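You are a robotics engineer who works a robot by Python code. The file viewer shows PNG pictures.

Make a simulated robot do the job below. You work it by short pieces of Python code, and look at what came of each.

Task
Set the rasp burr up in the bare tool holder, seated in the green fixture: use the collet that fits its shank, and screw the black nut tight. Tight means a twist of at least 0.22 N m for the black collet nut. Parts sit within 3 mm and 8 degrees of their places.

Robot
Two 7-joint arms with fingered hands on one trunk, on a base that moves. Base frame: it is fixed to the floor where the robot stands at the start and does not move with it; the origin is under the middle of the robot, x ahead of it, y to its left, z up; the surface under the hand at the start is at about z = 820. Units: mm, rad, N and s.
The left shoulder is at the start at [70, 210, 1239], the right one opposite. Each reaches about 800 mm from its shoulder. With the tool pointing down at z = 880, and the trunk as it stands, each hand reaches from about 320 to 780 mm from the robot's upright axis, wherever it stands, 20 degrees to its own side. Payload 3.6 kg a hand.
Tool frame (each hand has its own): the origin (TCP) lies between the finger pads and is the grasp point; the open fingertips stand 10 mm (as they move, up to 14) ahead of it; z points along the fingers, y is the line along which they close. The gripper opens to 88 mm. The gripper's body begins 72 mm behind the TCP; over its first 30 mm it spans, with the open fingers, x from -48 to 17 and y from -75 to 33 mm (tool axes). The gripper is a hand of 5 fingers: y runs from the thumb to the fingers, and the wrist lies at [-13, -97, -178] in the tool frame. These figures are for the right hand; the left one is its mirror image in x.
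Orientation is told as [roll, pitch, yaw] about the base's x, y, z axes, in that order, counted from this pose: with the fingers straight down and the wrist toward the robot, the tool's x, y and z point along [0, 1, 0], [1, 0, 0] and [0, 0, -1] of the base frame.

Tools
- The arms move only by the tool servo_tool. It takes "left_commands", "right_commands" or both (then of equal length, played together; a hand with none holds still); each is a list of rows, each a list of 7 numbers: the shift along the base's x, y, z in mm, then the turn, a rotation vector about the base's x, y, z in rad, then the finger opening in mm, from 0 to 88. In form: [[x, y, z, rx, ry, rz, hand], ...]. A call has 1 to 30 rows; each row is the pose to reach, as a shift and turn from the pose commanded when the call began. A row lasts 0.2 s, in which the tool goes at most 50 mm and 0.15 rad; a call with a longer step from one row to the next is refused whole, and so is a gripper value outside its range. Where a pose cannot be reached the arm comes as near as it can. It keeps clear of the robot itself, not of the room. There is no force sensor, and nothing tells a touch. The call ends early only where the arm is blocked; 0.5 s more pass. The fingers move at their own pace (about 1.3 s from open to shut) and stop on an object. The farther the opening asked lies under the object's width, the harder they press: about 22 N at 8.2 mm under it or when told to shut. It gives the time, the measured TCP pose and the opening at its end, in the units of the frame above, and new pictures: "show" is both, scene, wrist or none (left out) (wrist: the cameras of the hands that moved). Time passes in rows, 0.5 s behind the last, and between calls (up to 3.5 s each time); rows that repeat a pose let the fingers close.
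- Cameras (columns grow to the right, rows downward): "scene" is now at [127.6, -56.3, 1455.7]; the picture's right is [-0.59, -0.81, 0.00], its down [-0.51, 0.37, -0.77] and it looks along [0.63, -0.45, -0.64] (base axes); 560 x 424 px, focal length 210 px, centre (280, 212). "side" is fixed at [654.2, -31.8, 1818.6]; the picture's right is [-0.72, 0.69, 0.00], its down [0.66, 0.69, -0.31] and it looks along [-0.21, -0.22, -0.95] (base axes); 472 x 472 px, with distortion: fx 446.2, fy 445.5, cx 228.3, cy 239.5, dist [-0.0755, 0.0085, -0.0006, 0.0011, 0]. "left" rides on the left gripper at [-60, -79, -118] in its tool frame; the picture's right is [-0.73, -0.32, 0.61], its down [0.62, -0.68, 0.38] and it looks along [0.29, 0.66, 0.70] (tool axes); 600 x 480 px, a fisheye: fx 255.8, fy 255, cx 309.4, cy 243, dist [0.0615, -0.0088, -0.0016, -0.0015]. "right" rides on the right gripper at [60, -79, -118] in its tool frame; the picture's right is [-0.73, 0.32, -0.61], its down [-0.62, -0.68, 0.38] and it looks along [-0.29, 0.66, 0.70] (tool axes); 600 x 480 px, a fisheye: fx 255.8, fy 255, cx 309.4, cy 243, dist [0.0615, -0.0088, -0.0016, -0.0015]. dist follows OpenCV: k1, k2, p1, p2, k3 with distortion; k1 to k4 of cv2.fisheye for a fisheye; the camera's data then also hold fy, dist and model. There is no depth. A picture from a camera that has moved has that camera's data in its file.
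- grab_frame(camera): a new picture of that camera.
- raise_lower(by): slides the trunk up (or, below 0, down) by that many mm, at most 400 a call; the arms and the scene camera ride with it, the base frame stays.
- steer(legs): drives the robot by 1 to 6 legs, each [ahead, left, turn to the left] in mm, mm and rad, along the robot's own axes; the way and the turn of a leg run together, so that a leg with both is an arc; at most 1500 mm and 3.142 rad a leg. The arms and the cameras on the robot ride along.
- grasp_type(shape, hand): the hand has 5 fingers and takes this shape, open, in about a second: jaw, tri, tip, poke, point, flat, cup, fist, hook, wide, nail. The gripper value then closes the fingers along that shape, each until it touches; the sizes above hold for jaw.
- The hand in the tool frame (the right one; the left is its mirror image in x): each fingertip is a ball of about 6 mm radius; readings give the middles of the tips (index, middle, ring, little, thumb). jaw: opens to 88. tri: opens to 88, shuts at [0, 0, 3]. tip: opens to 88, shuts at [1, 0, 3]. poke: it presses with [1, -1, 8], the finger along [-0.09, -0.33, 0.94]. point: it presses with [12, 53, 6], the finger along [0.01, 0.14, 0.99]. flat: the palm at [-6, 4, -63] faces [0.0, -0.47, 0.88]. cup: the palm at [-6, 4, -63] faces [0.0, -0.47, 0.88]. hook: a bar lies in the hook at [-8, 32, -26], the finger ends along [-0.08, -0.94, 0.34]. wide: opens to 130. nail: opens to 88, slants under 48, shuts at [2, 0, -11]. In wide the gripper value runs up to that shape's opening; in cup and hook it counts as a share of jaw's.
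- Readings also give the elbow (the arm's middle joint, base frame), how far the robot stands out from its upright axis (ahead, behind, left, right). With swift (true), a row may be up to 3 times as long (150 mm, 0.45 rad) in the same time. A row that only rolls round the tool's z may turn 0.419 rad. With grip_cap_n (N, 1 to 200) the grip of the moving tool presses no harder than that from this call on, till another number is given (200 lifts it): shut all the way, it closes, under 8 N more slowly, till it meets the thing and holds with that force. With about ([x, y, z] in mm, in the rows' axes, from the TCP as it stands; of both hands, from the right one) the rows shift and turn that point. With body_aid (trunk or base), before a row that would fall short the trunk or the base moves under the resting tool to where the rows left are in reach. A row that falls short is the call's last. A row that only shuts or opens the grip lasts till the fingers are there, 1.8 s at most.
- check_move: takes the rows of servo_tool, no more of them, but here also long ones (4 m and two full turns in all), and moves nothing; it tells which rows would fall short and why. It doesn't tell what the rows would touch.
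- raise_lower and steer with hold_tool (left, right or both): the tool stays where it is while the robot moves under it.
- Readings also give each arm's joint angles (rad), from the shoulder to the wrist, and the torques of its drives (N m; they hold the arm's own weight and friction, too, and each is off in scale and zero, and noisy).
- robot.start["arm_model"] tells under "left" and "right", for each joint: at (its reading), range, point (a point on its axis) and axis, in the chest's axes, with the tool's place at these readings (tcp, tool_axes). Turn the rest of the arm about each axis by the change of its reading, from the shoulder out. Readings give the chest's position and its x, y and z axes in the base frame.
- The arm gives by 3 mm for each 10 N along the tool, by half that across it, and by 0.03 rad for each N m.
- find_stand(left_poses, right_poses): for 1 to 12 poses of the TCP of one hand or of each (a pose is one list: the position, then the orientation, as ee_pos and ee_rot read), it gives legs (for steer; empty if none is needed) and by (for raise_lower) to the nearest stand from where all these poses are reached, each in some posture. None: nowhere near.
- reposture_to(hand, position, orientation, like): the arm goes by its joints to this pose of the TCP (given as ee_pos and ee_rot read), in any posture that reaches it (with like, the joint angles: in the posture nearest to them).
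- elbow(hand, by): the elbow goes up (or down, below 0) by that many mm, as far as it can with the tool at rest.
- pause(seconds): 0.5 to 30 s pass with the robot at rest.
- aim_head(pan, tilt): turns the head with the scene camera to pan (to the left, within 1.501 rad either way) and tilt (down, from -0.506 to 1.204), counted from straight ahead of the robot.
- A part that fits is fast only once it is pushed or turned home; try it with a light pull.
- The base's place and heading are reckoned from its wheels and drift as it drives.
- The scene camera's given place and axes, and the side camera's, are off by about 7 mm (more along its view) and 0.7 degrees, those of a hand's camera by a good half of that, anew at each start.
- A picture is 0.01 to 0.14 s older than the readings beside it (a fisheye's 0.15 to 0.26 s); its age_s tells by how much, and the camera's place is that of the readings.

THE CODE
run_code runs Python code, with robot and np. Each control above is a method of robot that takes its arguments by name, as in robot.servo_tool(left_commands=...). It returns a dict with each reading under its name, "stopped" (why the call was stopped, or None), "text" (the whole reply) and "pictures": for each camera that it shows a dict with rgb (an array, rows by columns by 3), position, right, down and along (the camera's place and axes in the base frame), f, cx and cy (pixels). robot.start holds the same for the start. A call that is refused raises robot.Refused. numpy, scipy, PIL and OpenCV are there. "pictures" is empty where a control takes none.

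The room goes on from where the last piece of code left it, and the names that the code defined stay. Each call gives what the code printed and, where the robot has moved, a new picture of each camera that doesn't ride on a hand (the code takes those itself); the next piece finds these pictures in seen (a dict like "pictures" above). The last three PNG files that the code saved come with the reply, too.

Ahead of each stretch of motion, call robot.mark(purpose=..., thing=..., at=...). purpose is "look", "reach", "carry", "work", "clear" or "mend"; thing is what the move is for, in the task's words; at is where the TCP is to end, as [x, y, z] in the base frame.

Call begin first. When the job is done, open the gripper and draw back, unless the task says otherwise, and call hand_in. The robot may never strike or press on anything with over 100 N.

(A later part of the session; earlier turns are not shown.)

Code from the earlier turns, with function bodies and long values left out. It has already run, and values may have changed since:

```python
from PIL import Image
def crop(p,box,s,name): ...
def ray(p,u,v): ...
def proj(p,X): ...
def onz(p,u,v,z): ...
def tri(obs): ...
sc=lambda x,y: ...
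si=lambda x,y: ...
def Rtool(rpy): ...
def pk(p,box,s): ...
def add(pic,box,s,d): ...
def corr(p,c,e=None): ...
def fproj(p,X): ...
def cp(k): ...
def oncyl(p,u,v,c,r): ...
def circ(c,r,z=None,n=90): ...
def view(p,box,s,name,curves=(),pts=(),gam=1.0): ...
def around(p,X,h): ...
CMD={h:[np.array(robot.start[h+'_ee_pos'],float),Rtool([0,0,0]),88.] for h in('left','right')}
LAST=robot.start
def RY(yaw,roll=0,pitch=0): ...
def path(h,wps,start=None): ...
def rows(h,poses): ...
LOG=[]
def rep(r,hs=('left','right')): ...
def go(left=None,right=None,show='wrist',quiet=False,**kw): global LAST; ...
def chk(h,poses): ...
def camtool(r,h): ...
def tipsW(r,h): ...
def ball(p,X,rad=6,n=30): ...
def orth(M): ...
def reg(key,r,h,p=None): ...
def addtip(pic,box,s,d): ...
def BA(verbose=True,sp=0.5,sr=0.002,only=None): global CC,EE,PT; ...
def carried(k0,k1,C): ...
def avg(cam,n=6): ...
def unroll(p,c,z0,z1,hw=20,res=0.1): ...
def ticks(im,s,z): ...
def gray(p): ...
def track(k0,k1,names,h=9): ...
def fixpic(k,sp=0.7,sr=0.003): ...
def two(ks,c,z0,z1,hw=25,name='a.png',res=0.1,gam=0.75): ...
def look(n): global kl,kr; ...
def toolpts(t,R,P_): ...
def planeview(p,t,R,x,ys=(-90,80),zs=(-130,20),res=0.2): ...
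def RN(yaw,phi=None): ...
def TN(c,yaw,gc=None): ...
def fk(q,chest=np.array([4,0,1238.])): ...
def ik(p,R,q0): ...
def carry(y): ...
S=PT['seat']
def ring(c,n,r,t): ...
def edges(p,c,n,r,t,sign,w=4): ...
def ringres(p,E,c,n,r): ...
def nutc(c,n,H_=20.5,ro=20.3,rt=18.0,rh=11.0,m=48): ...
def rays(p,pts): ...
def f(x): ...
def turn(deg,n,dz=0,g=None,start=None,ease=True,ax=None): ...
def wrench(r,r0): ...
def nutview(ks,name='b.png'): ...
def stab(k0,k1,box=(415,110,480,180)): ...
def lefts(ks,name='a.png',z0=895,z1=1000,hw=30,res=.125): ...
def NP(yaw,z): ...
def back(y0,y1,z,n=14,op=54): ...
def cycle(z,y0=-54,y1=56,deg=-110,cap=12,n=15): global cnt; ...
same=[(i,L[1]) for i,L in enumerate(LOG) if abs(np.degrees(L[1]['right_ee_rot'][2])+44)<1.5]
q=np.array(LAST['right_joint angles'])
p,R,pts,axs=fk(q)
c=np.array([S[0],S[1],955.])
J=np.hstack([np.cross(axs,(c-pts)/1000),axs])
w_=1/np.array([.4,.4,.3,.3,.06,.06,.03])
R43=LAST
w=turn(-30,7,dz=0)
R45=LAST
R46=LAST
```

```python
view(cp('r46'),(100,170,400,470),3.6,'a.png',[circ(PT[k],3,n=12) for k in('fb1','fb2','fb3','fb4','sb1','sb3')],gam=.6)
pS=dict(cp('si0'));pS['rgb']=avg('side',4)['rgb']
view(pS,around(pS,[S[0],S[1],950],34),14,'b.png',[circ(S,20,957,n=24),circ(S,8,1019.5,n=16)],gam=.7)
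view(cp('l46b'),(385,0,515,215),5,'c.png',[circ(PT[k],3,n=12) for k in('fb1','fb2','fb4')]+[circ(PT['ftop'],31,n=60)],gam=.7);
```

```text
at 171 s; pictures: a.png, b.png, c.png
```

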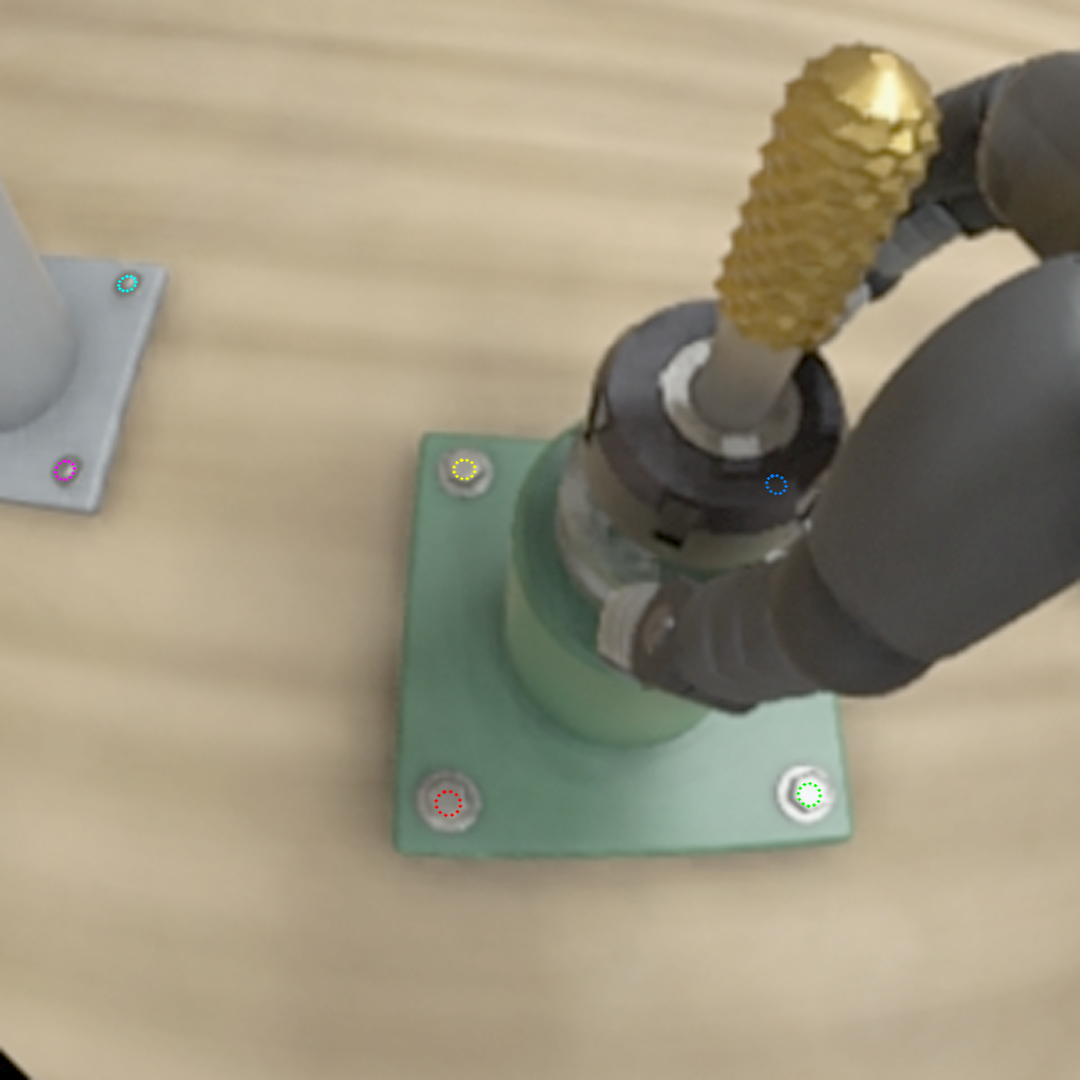

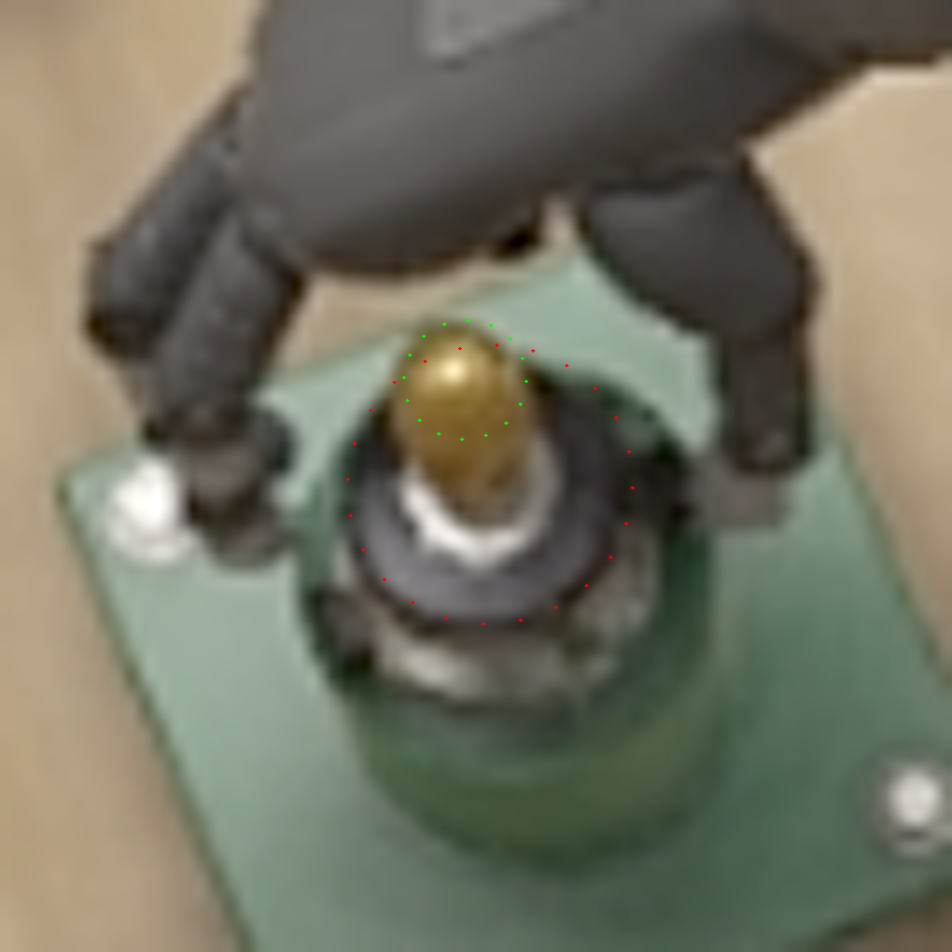

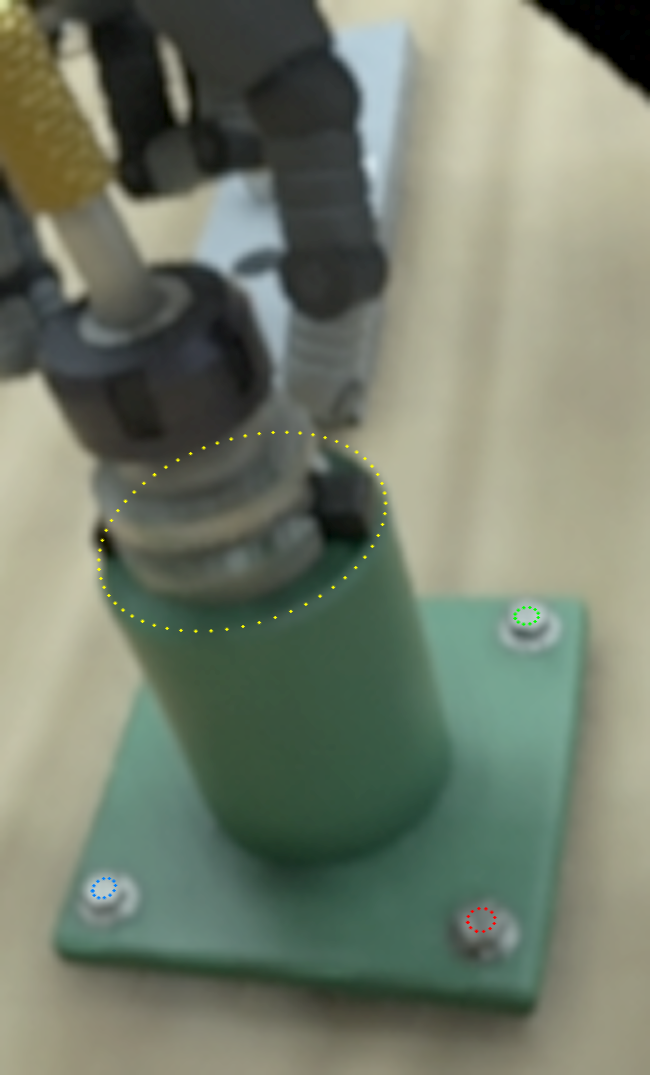

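```python
add('r46',(100,170),3.6,dict(fb1=(448,802),fb2=(808,795),fb4=(464,469),sb1=(66,470),sb3=(128,283)));fixpic('r46')
FC=(PT['fb1']+PT['fb2']+PT['fb3']+PT['fb4'])/4;print('bolts',FC,'ftop',PT['ftop'],'keys',(PT['kn']+PT['kf'])/2,'seat',S)
print('collet face',tri([(cp('r46'),*pk(None,(245,245),6)(349,213)),(cp('l46b'),*pk(None,(385,0),5)(136,307))]))
bx=around(pS,[S[0],S[1],950],34)
print('collet face (side)',onz(pS,*pk(None,bx[:2],14)(480,487),961),'burr ball',tri([(cp('r46'),*pk(None,(100,170),3.6)(865,118)),(pS,*pk(None,bx[:2],14)(457,384))]))
two(['r46','l46b'],PT['ftop'],880,1000,hw=38,res=.125,gam=.55)
```

```text
r46 e [-0.1 -0.1  0.5] [0.2 0.1 1.5] res {'fb1': [-0.1, 0.2], 'fb2': [0.1, -0.2], 'fb4': [0.1, 0.0], 'sb1': [-0.1, -0.1], 'sb3': [-0.0, 0.1]}
bolts [ 555.477 -206.465  836.239] ftop [ 556.046 -207.034  907.14 ] keys [ 555.547 -206.56   913.898] seat [ 555.289 -207.496  952.624]
collet face (array([ 557.1, -207. ,  962. ]), [0.4, 0.4])
collet face (side) [ 557.098 -207.197  961.   ] burr ball (array([ 556.7, -207.3, 1021.6]), [0.1, 0.1])
r46 picture right = [-0.71 -0.7 ] dist 75 camz 1081.0
l46b picture right = [-1.  -0.1] dist 231 camz 1083.0
at 171 s; pictures: a.png
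```

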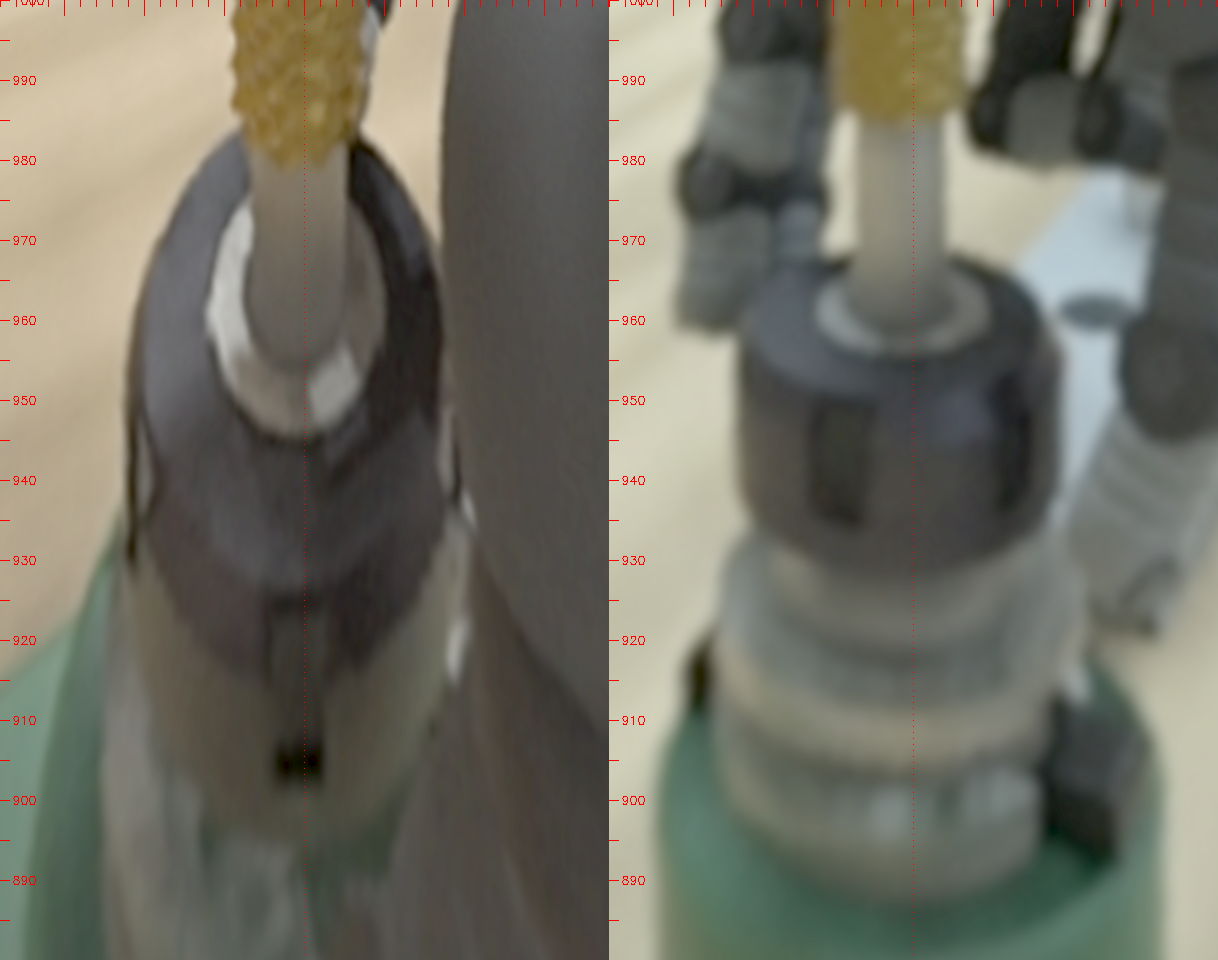

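```python
def Jac(r,c):
    p,R,pts,axs=fk(np.array(r['right_joint angles']));pts=pts+(np.array(r['right_ee_pos'])-p)
    return np.hstack([np.cross(axs,(np.array(c)-pts)/1000),axs])
SD=np.array([.6,.6,.35,.35,.08,.08,.03])
def joint(states,c=(557.3,-207,950),sm=0.07):
    n=len(states);Arows=[];b=[]
    for i,(r,kind) in enumerate(states):
        J=Jac(r,c)
        for j in range(7):
            row=np.zeros(7+6*n);row[j]=1;row[7+6*i:13+6*i]=J[j];Arows.append(row/SD[j]);b.append(r['right_joint torques'][j]/SD[j])
        sp={'open':[.01]*3+[.001]*3,'free':[5,5,5,sm,sm,.03],'load':[30,30,10,sm,sm,3]}[kind]
        for k in range(6):
            row=np.zeros(7+6*n);row[7+6*i+k]=1/sp[k];Arows.append(row);b.append(0)
    Am=np.array(Arows);x=np.linalg.lstsq(Am,np.array(b),rcond=None)[0];sd=np.sqrt(np.diag(np.linalg.inv(Am.T@Am)))
    print('chi2',round(float(((Am@x-b)**2).sum()),1))
    for i,(r,kind) in enumerate(states): print(kind,x[7+6*i:13+6*i].round(2),'sd Mz',sd[12+6*i].round(2))
st=[(R46,'open')]+[(rr,'free') for _,rr in same[:-1]]+[(R43,'load'),(R45,'load')]
joint(st);joint(st,sm=.15)
```

```text
chi2 8.9
open [ 0. -0.  0.  0. -0.  0.] sd Mz 0.0
free [-2.47 -0.24 -2.85  0.02  0.   -0.  ] sd Mz 0.03
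free [ 0.49 -0.09  0.1  -0.03  0.01  0.01] sd Mz 0.03
free [ 0.59  0.63  1.34  0.01 -0.01 -0.01] sd Mz 0.03
load [ 8.03  5.92 -2.92 -0.01 -0.   -0.2 ] sd Mz 0.08
load [ 5.67  6.35 -2.36 -0.01  0.01 -0.21] sd Mz 0.08
chi2 8.3
open [ 0. -0.  0.  0. -0.  0.] sd Mz 0.0
free [-2.45 -0.28 -2.81  0.03  0.02  0.  ] sd Mz 0.03
free [ 0.64 -0.03  0.11 -0.04  0.03  0.  ] sd Mz 0.03
free [ 0.47  0.6   1.32  0.01 -0.04 -0.  ] sd Mz 0.03
load [ 8.06  6.08 -2.99 -0.04 -0.01 -0.22] sd Mz 0.12
load [ 5.82  6.52 -2.39 -0.04  0.03 -0.24] sd Mz 0.12
at 171 s; pictures: none, as the robot has not moved
```

```python
A=np.array([558.2,-207.5,0]);GC=np.array([-2.2,-0.8,3.0])
w=back(-44,-26,948.2,n=4,op=54)[1:]
robot.mark(purpose='work',thing='black collet nut',at=list(map(float,w[-1][0].round(0))))
r=go(right=w+[w[-1]],grip_cap_n=200);look(47);R47=LAST
w=turn(-10,2,dz=0,ease=False)
r=go(right=w);look(48);R48=LAST
lefts(['l46b','l47b','l48b']);nutview(['r47','r48'])
```

```text
right [558.6, -206.7, 953.1] [ 24.8   0.1 -26.3] w 31.4 err [-0.6  0.5  1.3] [-3.  4. -5.] 
  q [1.44, 1.007, -1.831, 1.955, 0.578, -0.915, 1.981] 
  tq [11.11, 1.48, 5.91, 1.16, -0.33, 0.13, -0.13] 
  tips [[6.6, 22.0, 3.1], [-8.2, 22.9, 2.6], [-22.4, -5.2, -50.3], [-29.6, -6.1, -55.1], [0.3, -25.3, 3.2]]
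stopped None chest [4.4, -0.1, 1238.5] base [1.3, 1.4, -0.002] t 173.3
low fb1 0.8166308723545143
l47b e [-0.5 -0.5 -0. ] [-2.3  2.3 -1.4] res {'fb2': [-0.1, -0.0], 'fb4': [0.2, -0.1]}
right [558.4, -204.7, 953.9] [ 25.    0.3 -35.6] w 30.6 err [-0.9  2.7  2.1] [4. 4. 6.] 
  q [1.408, 0.967, -1.792, 1.977, 0.539, -1.087, 2.145] 
  tq [9.84, 2.42, 4.88, 1.74, -0.09, -0.38, -0.05] 
  tips [[8.2, 20.6, 4.6], [-7.2, 23.6, 3.7], [-20.6, -4.7, -54.3], [-31.1, -4.8, -58.4], [-2.7, -25.1, 2.4]]
stopped None chest [4.8, -1.3, 1238.3] base [1.3, 1.4, -0.002] t 174.3
low fb1 0.5808324037172369
l48b e [-0.3 -0.4 -0. ] [-2.   1.9 -0.7] res {'fb2': [-0.1, -0.0], 'fb4': [0.2, -0.0]}
l46b 0.916 [0.67 0.87]
l47b 0.93 [0.46 0.97]
l48b 0.921 [0.78 0.62]
at 174 s; pictures: scene, side, a.png, b.png
```

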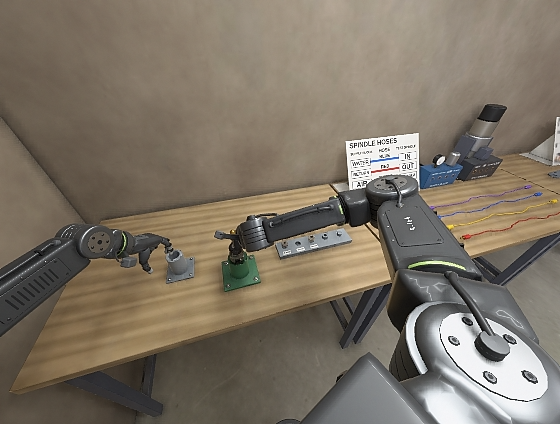

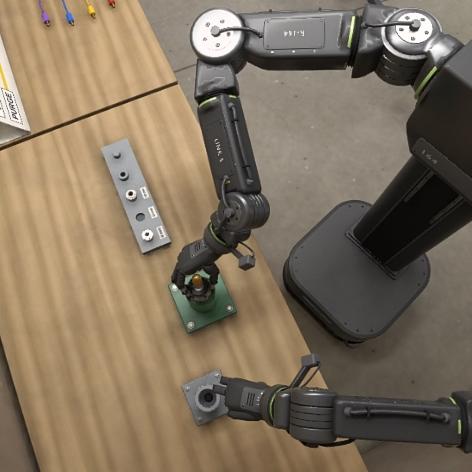

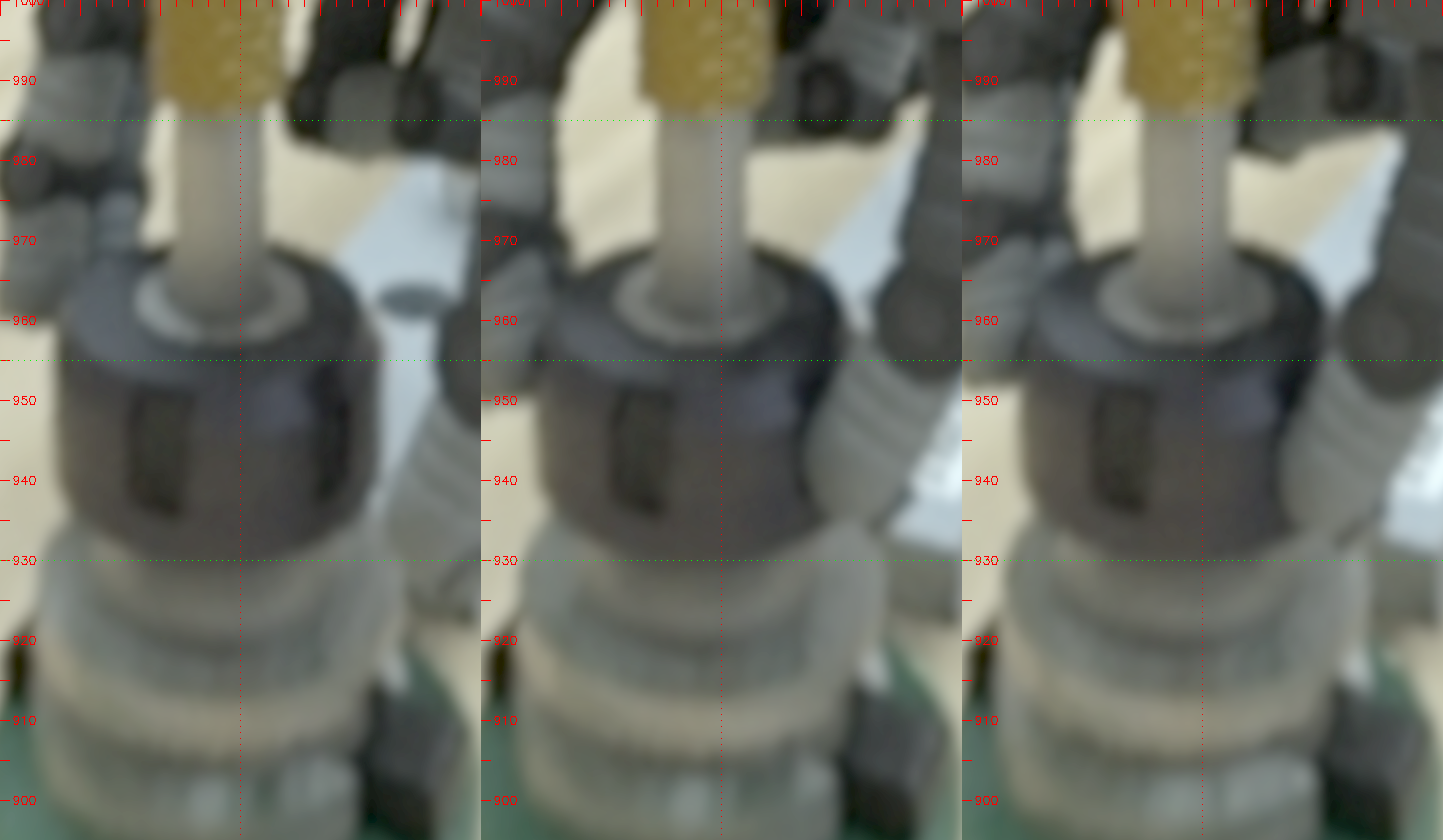

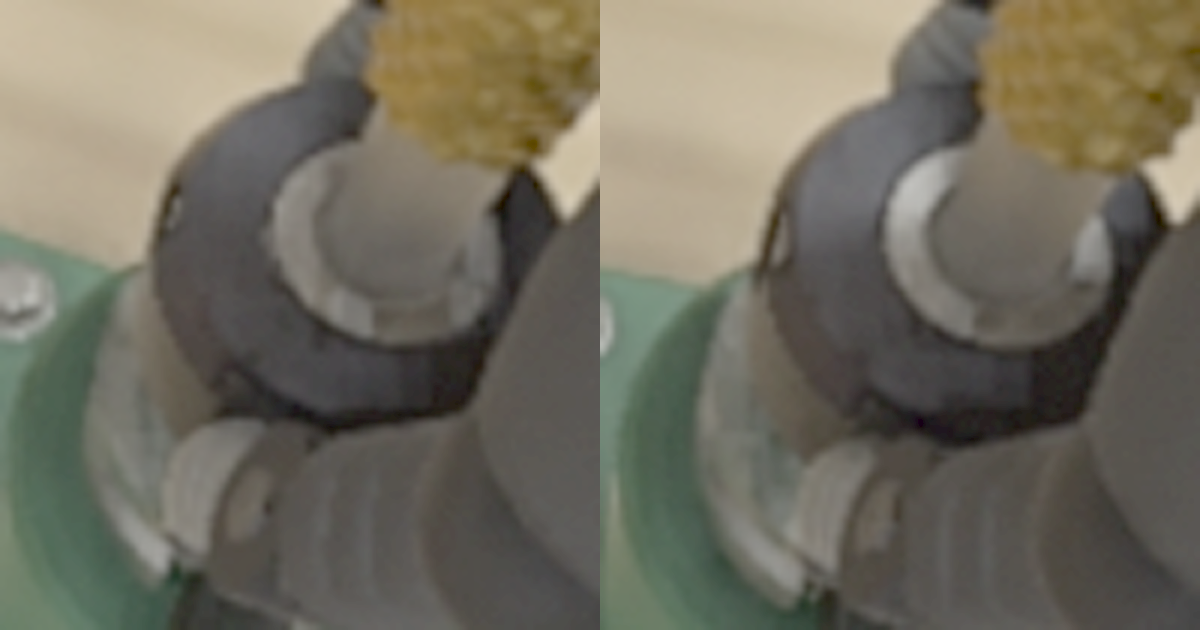

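```python
w=turn(-8,2,dz=0,ease=False)
robot.mark(purpose='work',thing='black collet nut',at=list(map(float,w[-1][0].round(0))))
r=go(right=w);look(49);R49=LAST
joint(st+[(R49,'load')])
lefts(['l47b','l48b','l49b']);nutview(['r48','r49'])
```

```text
right [559.9, -203.9, 954.0] [ 25.2   0.1 -43.3] w 29.1 err [0.6 3.6 2.2] [ 3. -0. 12.] 
  q [1.386, 0.922, -1.768, 1.981, 0.525, -1.223, 2.262] 
  tq [9.78, 3.71, 5.11, 0.87, 0.03, -1.09, 0.09] 
  tips [[8.4, 21.2, 3.0], [-6.0, 23.3, 4.1], [-22.8, -4.4, -54.7], [-31.1, -4.8, -58.4], [-2.7, -22.6, 1.6]]
stopped None chest [5.3, -1.0, 1238.3] base [1.3, 1.4, -0.002] t 175.3
low fb1 0.585865870851788
l49b e [-0.2 -0.1  0.1] [-1.2  1.8  0.2] res {'fb2': [-0.0, -0.1], 'fb4': [0.0, 0.1]}
chi2 10.6
open [ 0. -0.  0.  0. -0.  0.] sd Mz 0.0
free [-2.44 -0.23 -2.88  0.02  0.   -0.  ] sd Mz 0.03
free [ 0.52 -0.09  0.08 -0.03  0.01  0.01] sd Mz 0.03
free [ 0.61  0.64  1.32  0.01 -0.01 -0.01] sd Mz 0.03
load [ 8.06  5.93 -2.95 -0.01 -0.   -0.2 ] sd Mz 0.08
load [ 5.7   6.36 -2.39 -0.01  0.01 -0.21] sd Mz 0.08
load [-4.67 -3.42  1.1   0.02  0.   -0.33] sd Mz 0.07
l47b 0.93 [0.46 0.97]
l48b 0.921 [0.78 0.62]
l49b 0.918 [0.96 0.2 ]
at 175 s; pictures: scene, side, a.png, b.png
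```

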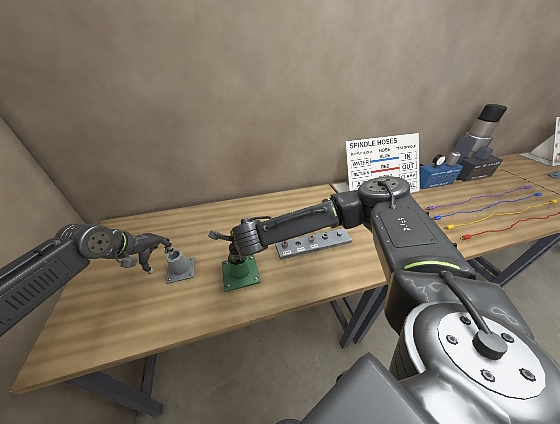

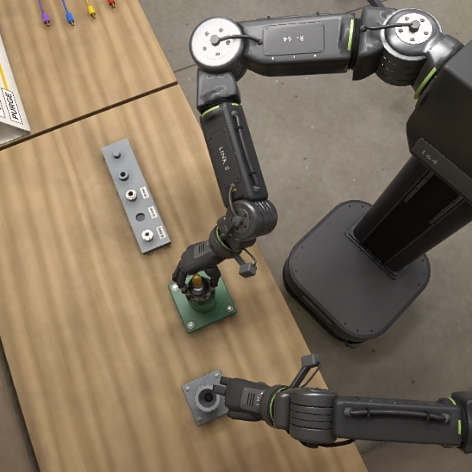

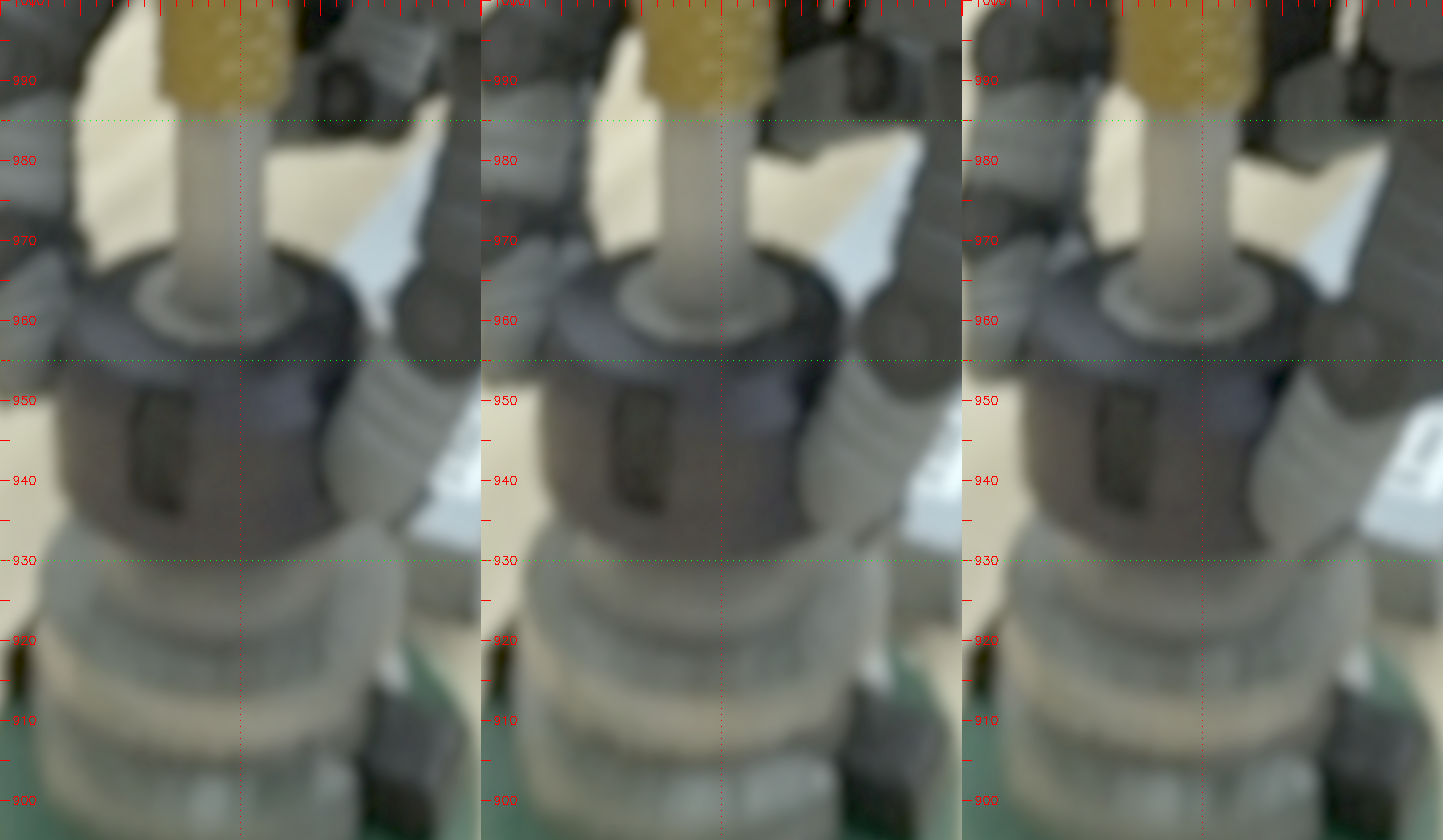

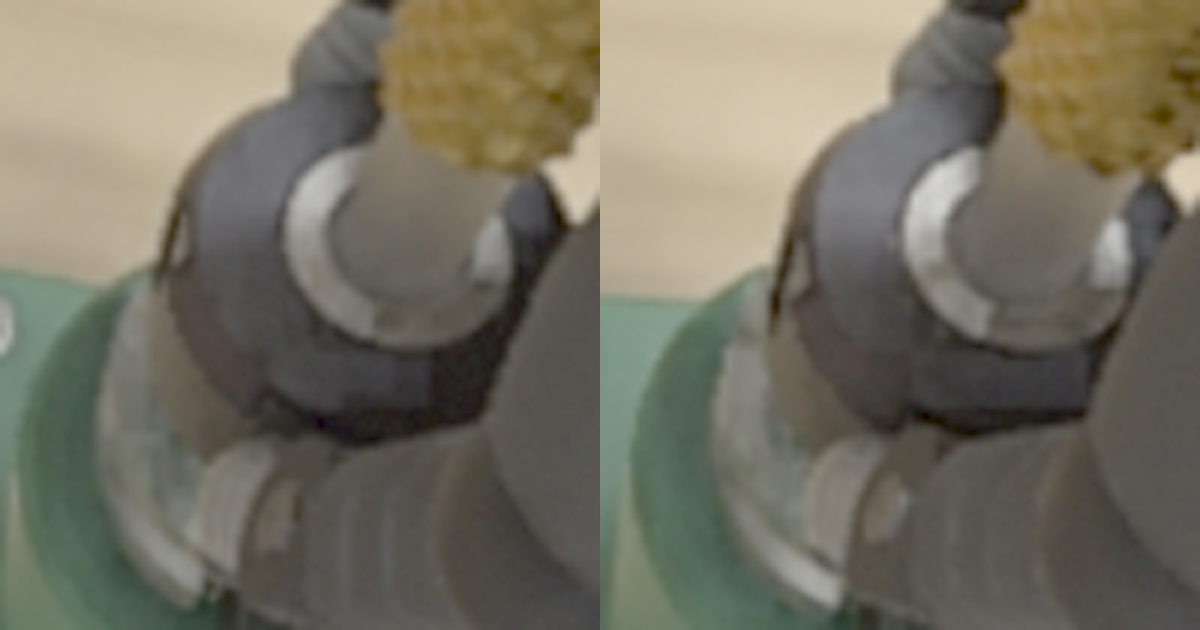

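```python
w=turn(-7,2,dz=0,ease=False)
xh=np.array([np.cos(np.radians(42)),np.sin(np.radians(42)),0])
w=[(p-xh*1.0*(i+1),R,g) for i,(p,R,g) in enumerate(w)]
robot.mark(purpose='work',thing='black collet nut',at=list(map(float,w[-1][0].round(0))))
r=go(right=w);look(50);R50=LAST
joint(st+[(R49,'load'),(R50,'load')])
s54=[L[1] for L in LOG if abs(np.degrees(L[1]['right_ee_rot'][2])+53)<1.5]
joint([(x,'free') for x in s54]+[(R50,'load')])
lefts(['l47b','l49b','l50b']);nutview(['r49','r50'])
```

```text
right [559.8, -204.1, 954.2] [ 25.3   0.1 -50. ] w 29.0 err [2.  4.9 2.4] [ 4. -3. 17.] 
  q [1.41, 0.883, -1.791, 1.983, 0.538, -1.326, 2.379] 
  tq [8.96, 3.98, 3.45, 0.93, 0.67, -1.95, 0.13] 
  tips [[8.7, 20.2, 3.5], [-6.5, 23.7, 3.9], [-22.8, -4.4, -54.7], [-31.1, -4.8, -58.4], [-1.9, -22.9, 1.9]]
stopped None chest [6.6, 0.6, 1238.4] base [1.4, 1.4, -0.002] t 176.3
low fb1 0.7378042298611166
l50b e [-0.2  0.  -0.2] [ 1.1  0.8 -0.5] res {'fb2': [-0.0, 0.0], 'fb4': [0.1, -0.0]}
chi2 12.1
open [ 0. -0.  0.  0. -0.  0.] sd Mz 0.0
free [-2.48 -0.24 -2.83  0.02  0.   -0.  ] sd Mz 0.03
free [ 0.47 -0.1   0.13 -0.03  0.01  0.01] sd Mz 0.03
free [ 0.57  0.63  1.37  0.01 -0.01 -0.01] sd Mz 0.03
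load [ 8.01  5.92 -2.89 -0.01 -0.   -0.2 ] sd Mz 0.08
load [ 5.65  6.35 -2.33 -0.01  0.01 -0.21] sd Mz 0.08
load [-4.72 -3.43  1.15  0.02  0.   -0.33] sd Mz 0.07
load [-8.82 -5.63  0.81 -0.02 -0.   -0.59] sd Mz 0.07
chi2 14.1
free [ 1.37  0.94 -1.42 -0.02 -0.02  0.01] sd Mz 0.03
free [-1.7  -1.91 -0.13  0.05  0.   -0.01] sd Mz 0.03
free [ 3.08 -0.44  1.95 -0.03  0.02  0.01] sd Mz 0.03
free [-1.85 -1.65  1.16  0.04 -0.03 -0.01] sd Mz 0.03
free [-0.96  0.71 -1.14  0.01  0.02  0.  ] sd Mz 0.03
free [ 1.13  0.53  0.07 -0.04  0.02  0.01] sd Mz 0.03
load [-7.83 -5.43  2.18 -0.   -0.01 -0.54] sd Mz 0.08
l47b 0.93 [0.46 0.97]
l49b 0.918 [0.96 0.2 ]
l50b 0.916 [ 1.4  -0.34]
at 176 s; pictures: scene, side, a.png, b.png
```

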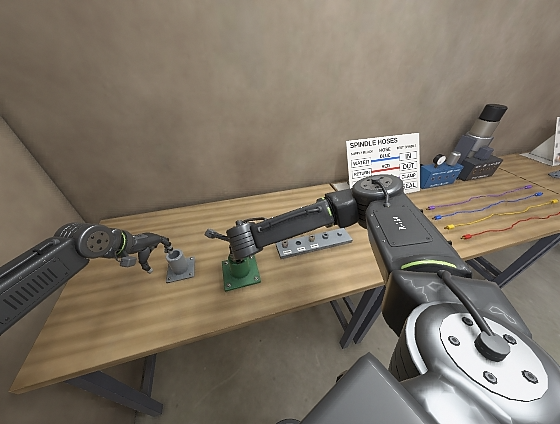

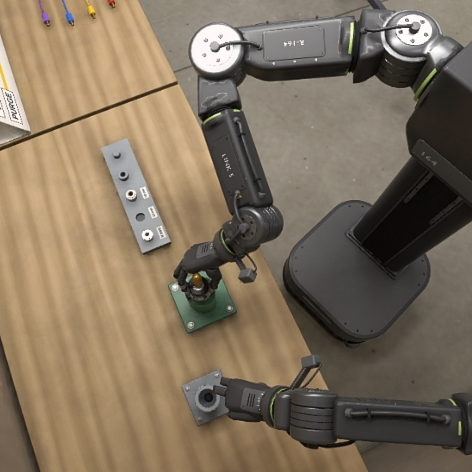

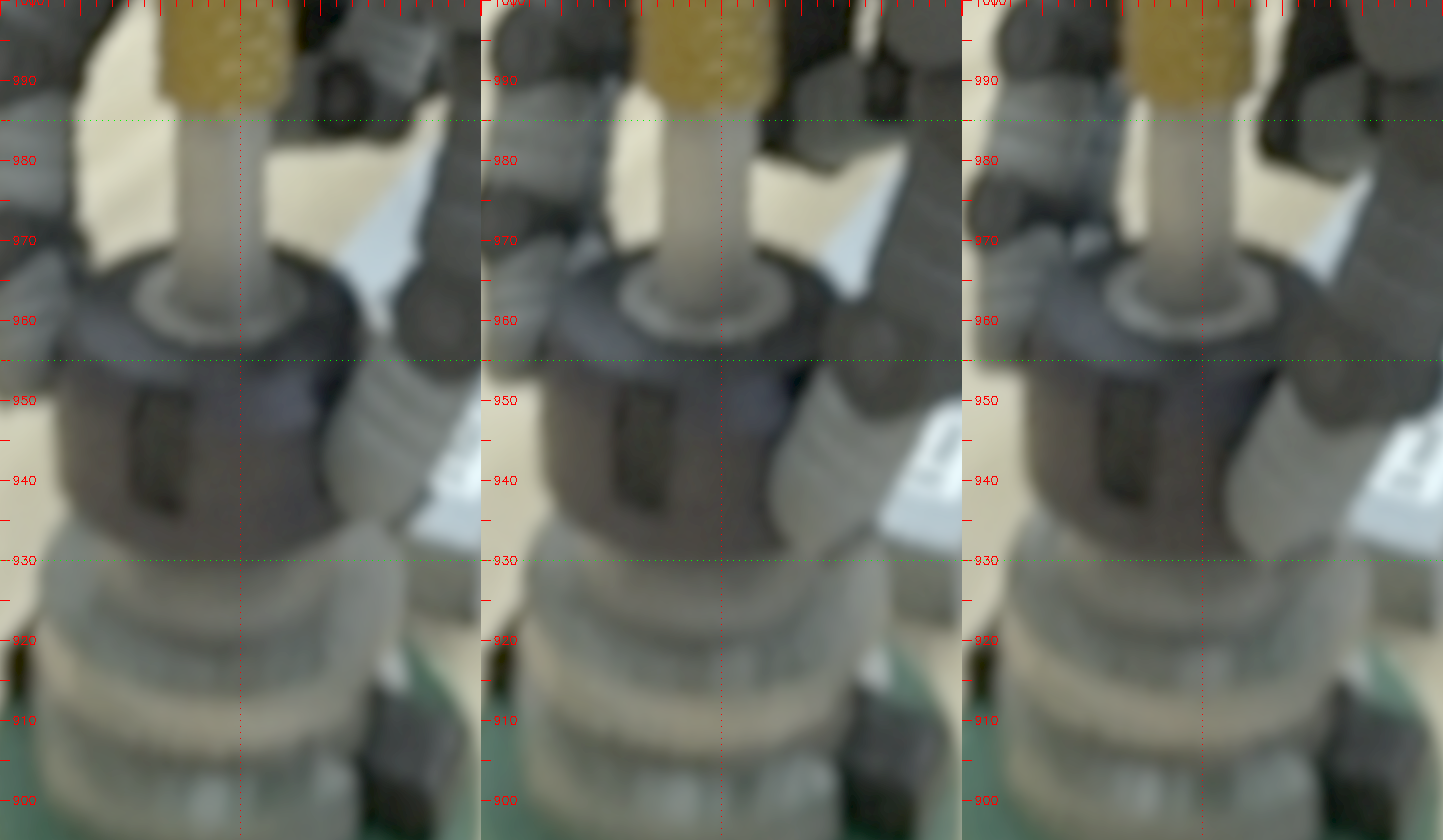

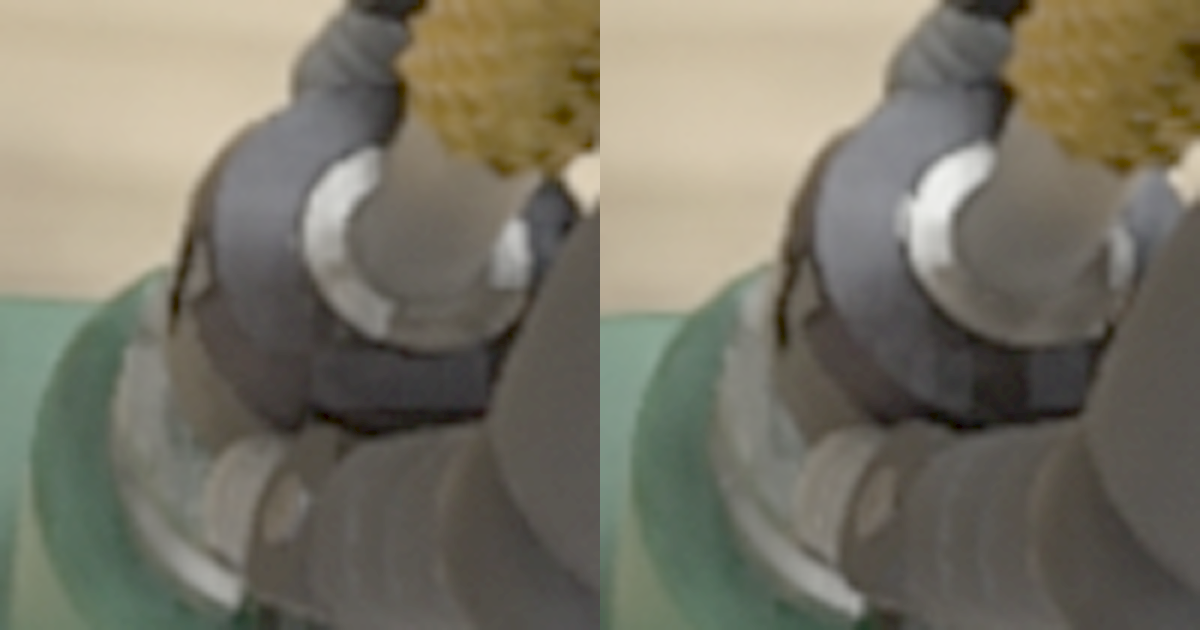

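```python
c=CMD['right'][0].copy()
w=path('right',[(None,None,56,1),(c+[-8,-7,12],None,62,1),(c+[-40,-34,40],RN(-46),72,2),([470,-320,1040],RN(-20),88,5,True)])
chk('right',w)
robot.mark(purpose='clear',thing='black collet nut',at=[470,-320,1040])
r=go(right=w);look(51)
ims=[]
for k in('l12b','l51b'):
    im,s,z=unroll(cp(k),PT['ftop'],880,1025,38,.14);im=ticks((255*(im/255.)**.6).astype(np.uint8),s,z);im[::6,len(s)//2]=(255,0,0);ims.append(im)
Image.fromarray(np.hstack(ims)).save('a.png')
view(cp('r51'),(0,0,600,480),2,'b.png',gam=.8)
pS['rgb']=avg('side',4)['rgb']
view(pS,(80,130,260,440),3.6,'c.png',[circ(PT['ftop'],20,957,n=24)]);
```

```text
every row is in reach
right fingertips at the last pose, as now bent (base frame): [[490.0, -317.0, 1043.0], [489.0, -332.0, 1035.0], [450.0, -358.0, 1082.0], [445.0, -367.0, 1082.0], [446.0, -312.0, 1039.0]]
right [468.3, -320.4, 1040.9] [ 25.2   0.2 -20.2] w 81.5 err [-1.7 -0.4  0.9] [ 4.  2. -3.] 
  q [1.573, 1.581, -1.712, 2.222, 1.026, -0.81, 1.353] 
  tq [5.09, 0.56, 5.71, 1.13, -0.32, 0.48, 0.01] 
  tips [[8.5, 49.7, 1.4], [-6.4, 49.4, 3.2], [-20.4, -5.6, -47.6], [-31.0, -6.6, -52.4], [-0.2, -49.3, 1.5]]
stopped None chest [3.8, -1.5, 1237.1] base [1.3, 1.4, -0.002] t 180.1
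low fb2 0.6280528303888403
l51b e [-0.4  0.1 -0.1] [ 0.5  2.  -1. ] res {'fb1': [0.0, -0.0], 'fb4': [0.0, 0.0]}
at 183 s; pictures: scene, side, a.png, b.png, c.png
```

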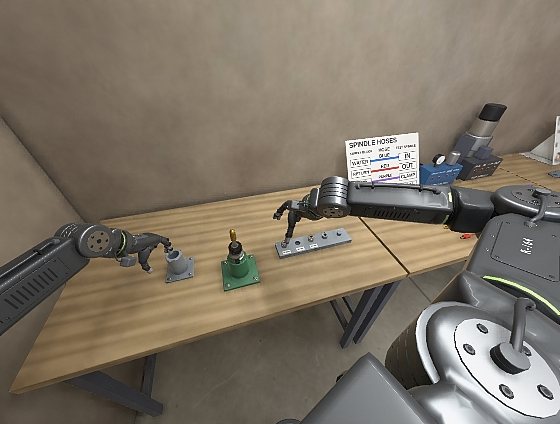

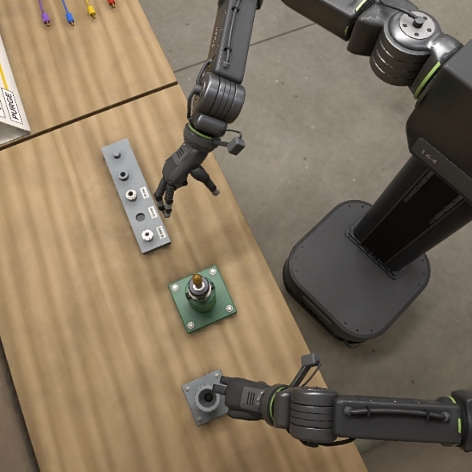

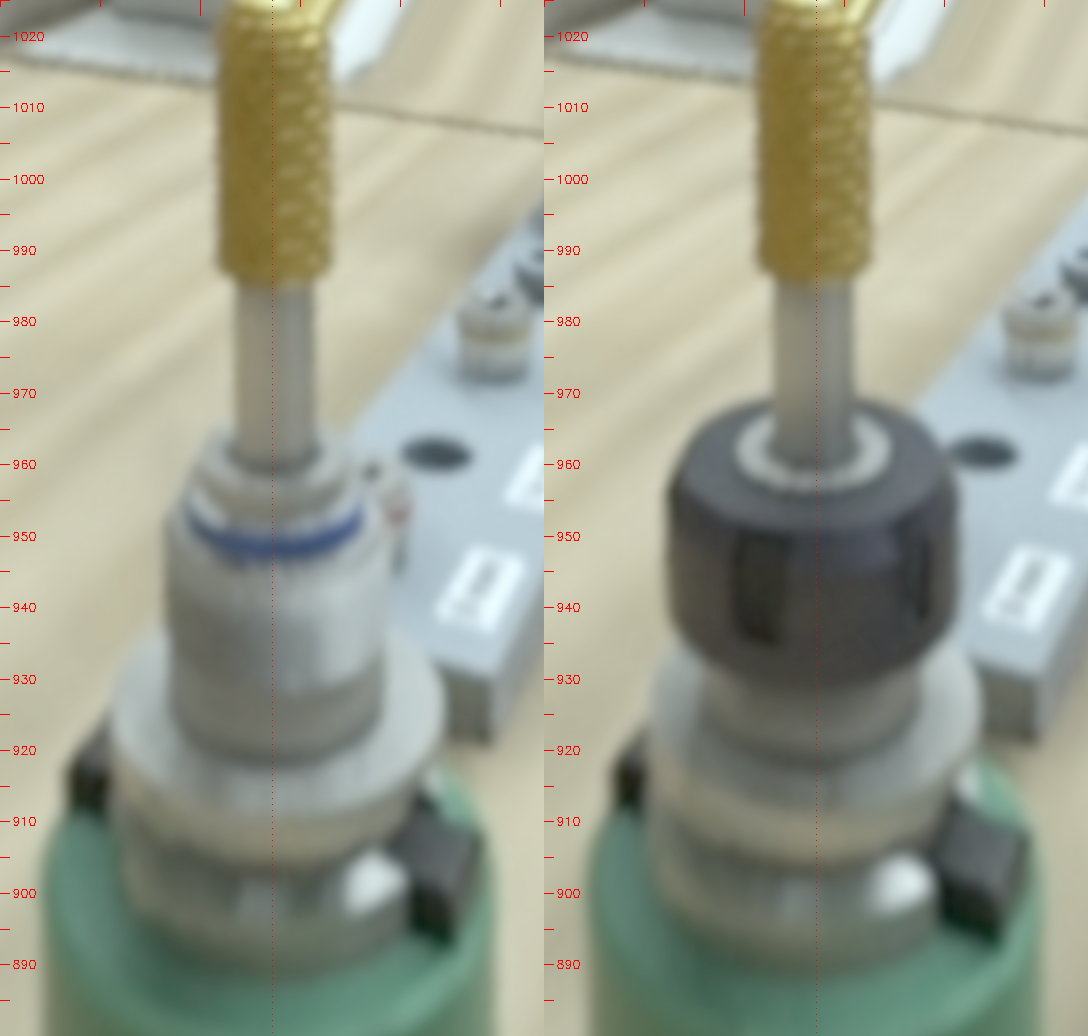

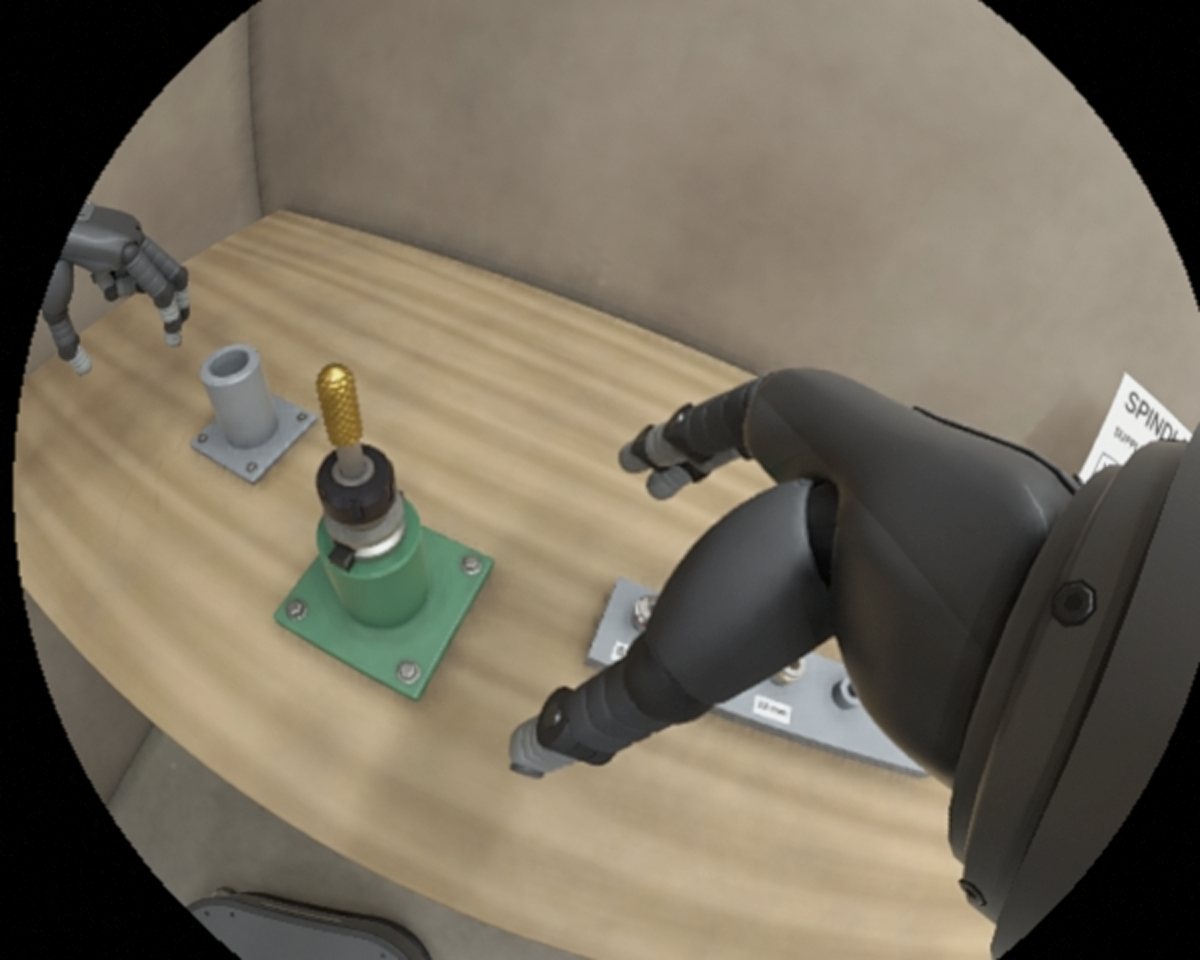

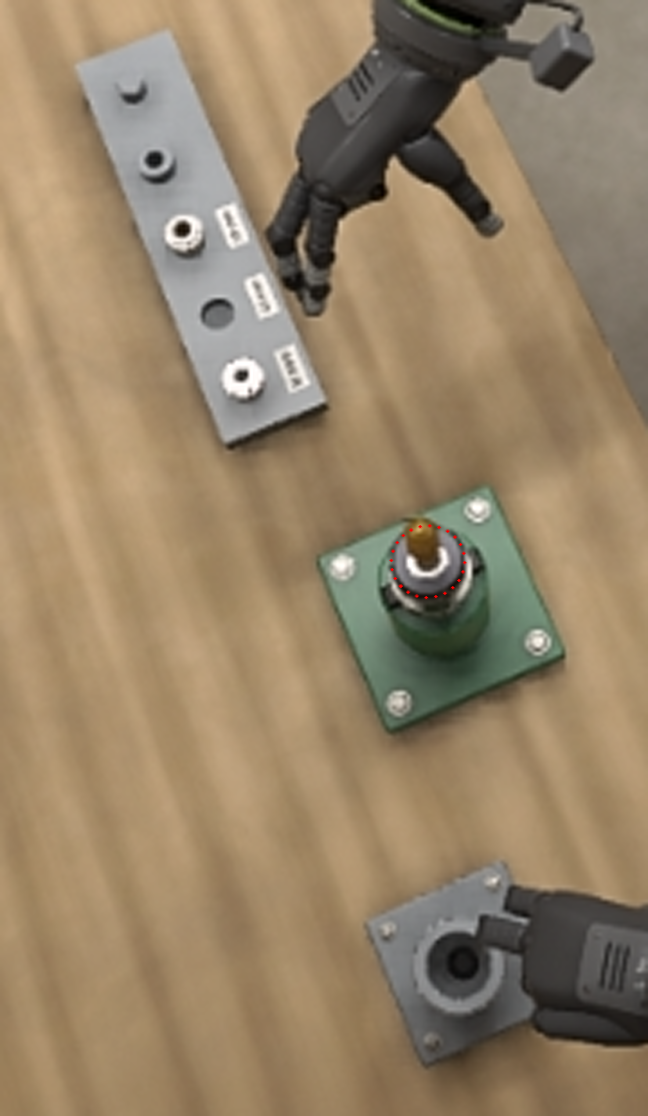

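Request:
hand_in()

```text
Handed in.
```

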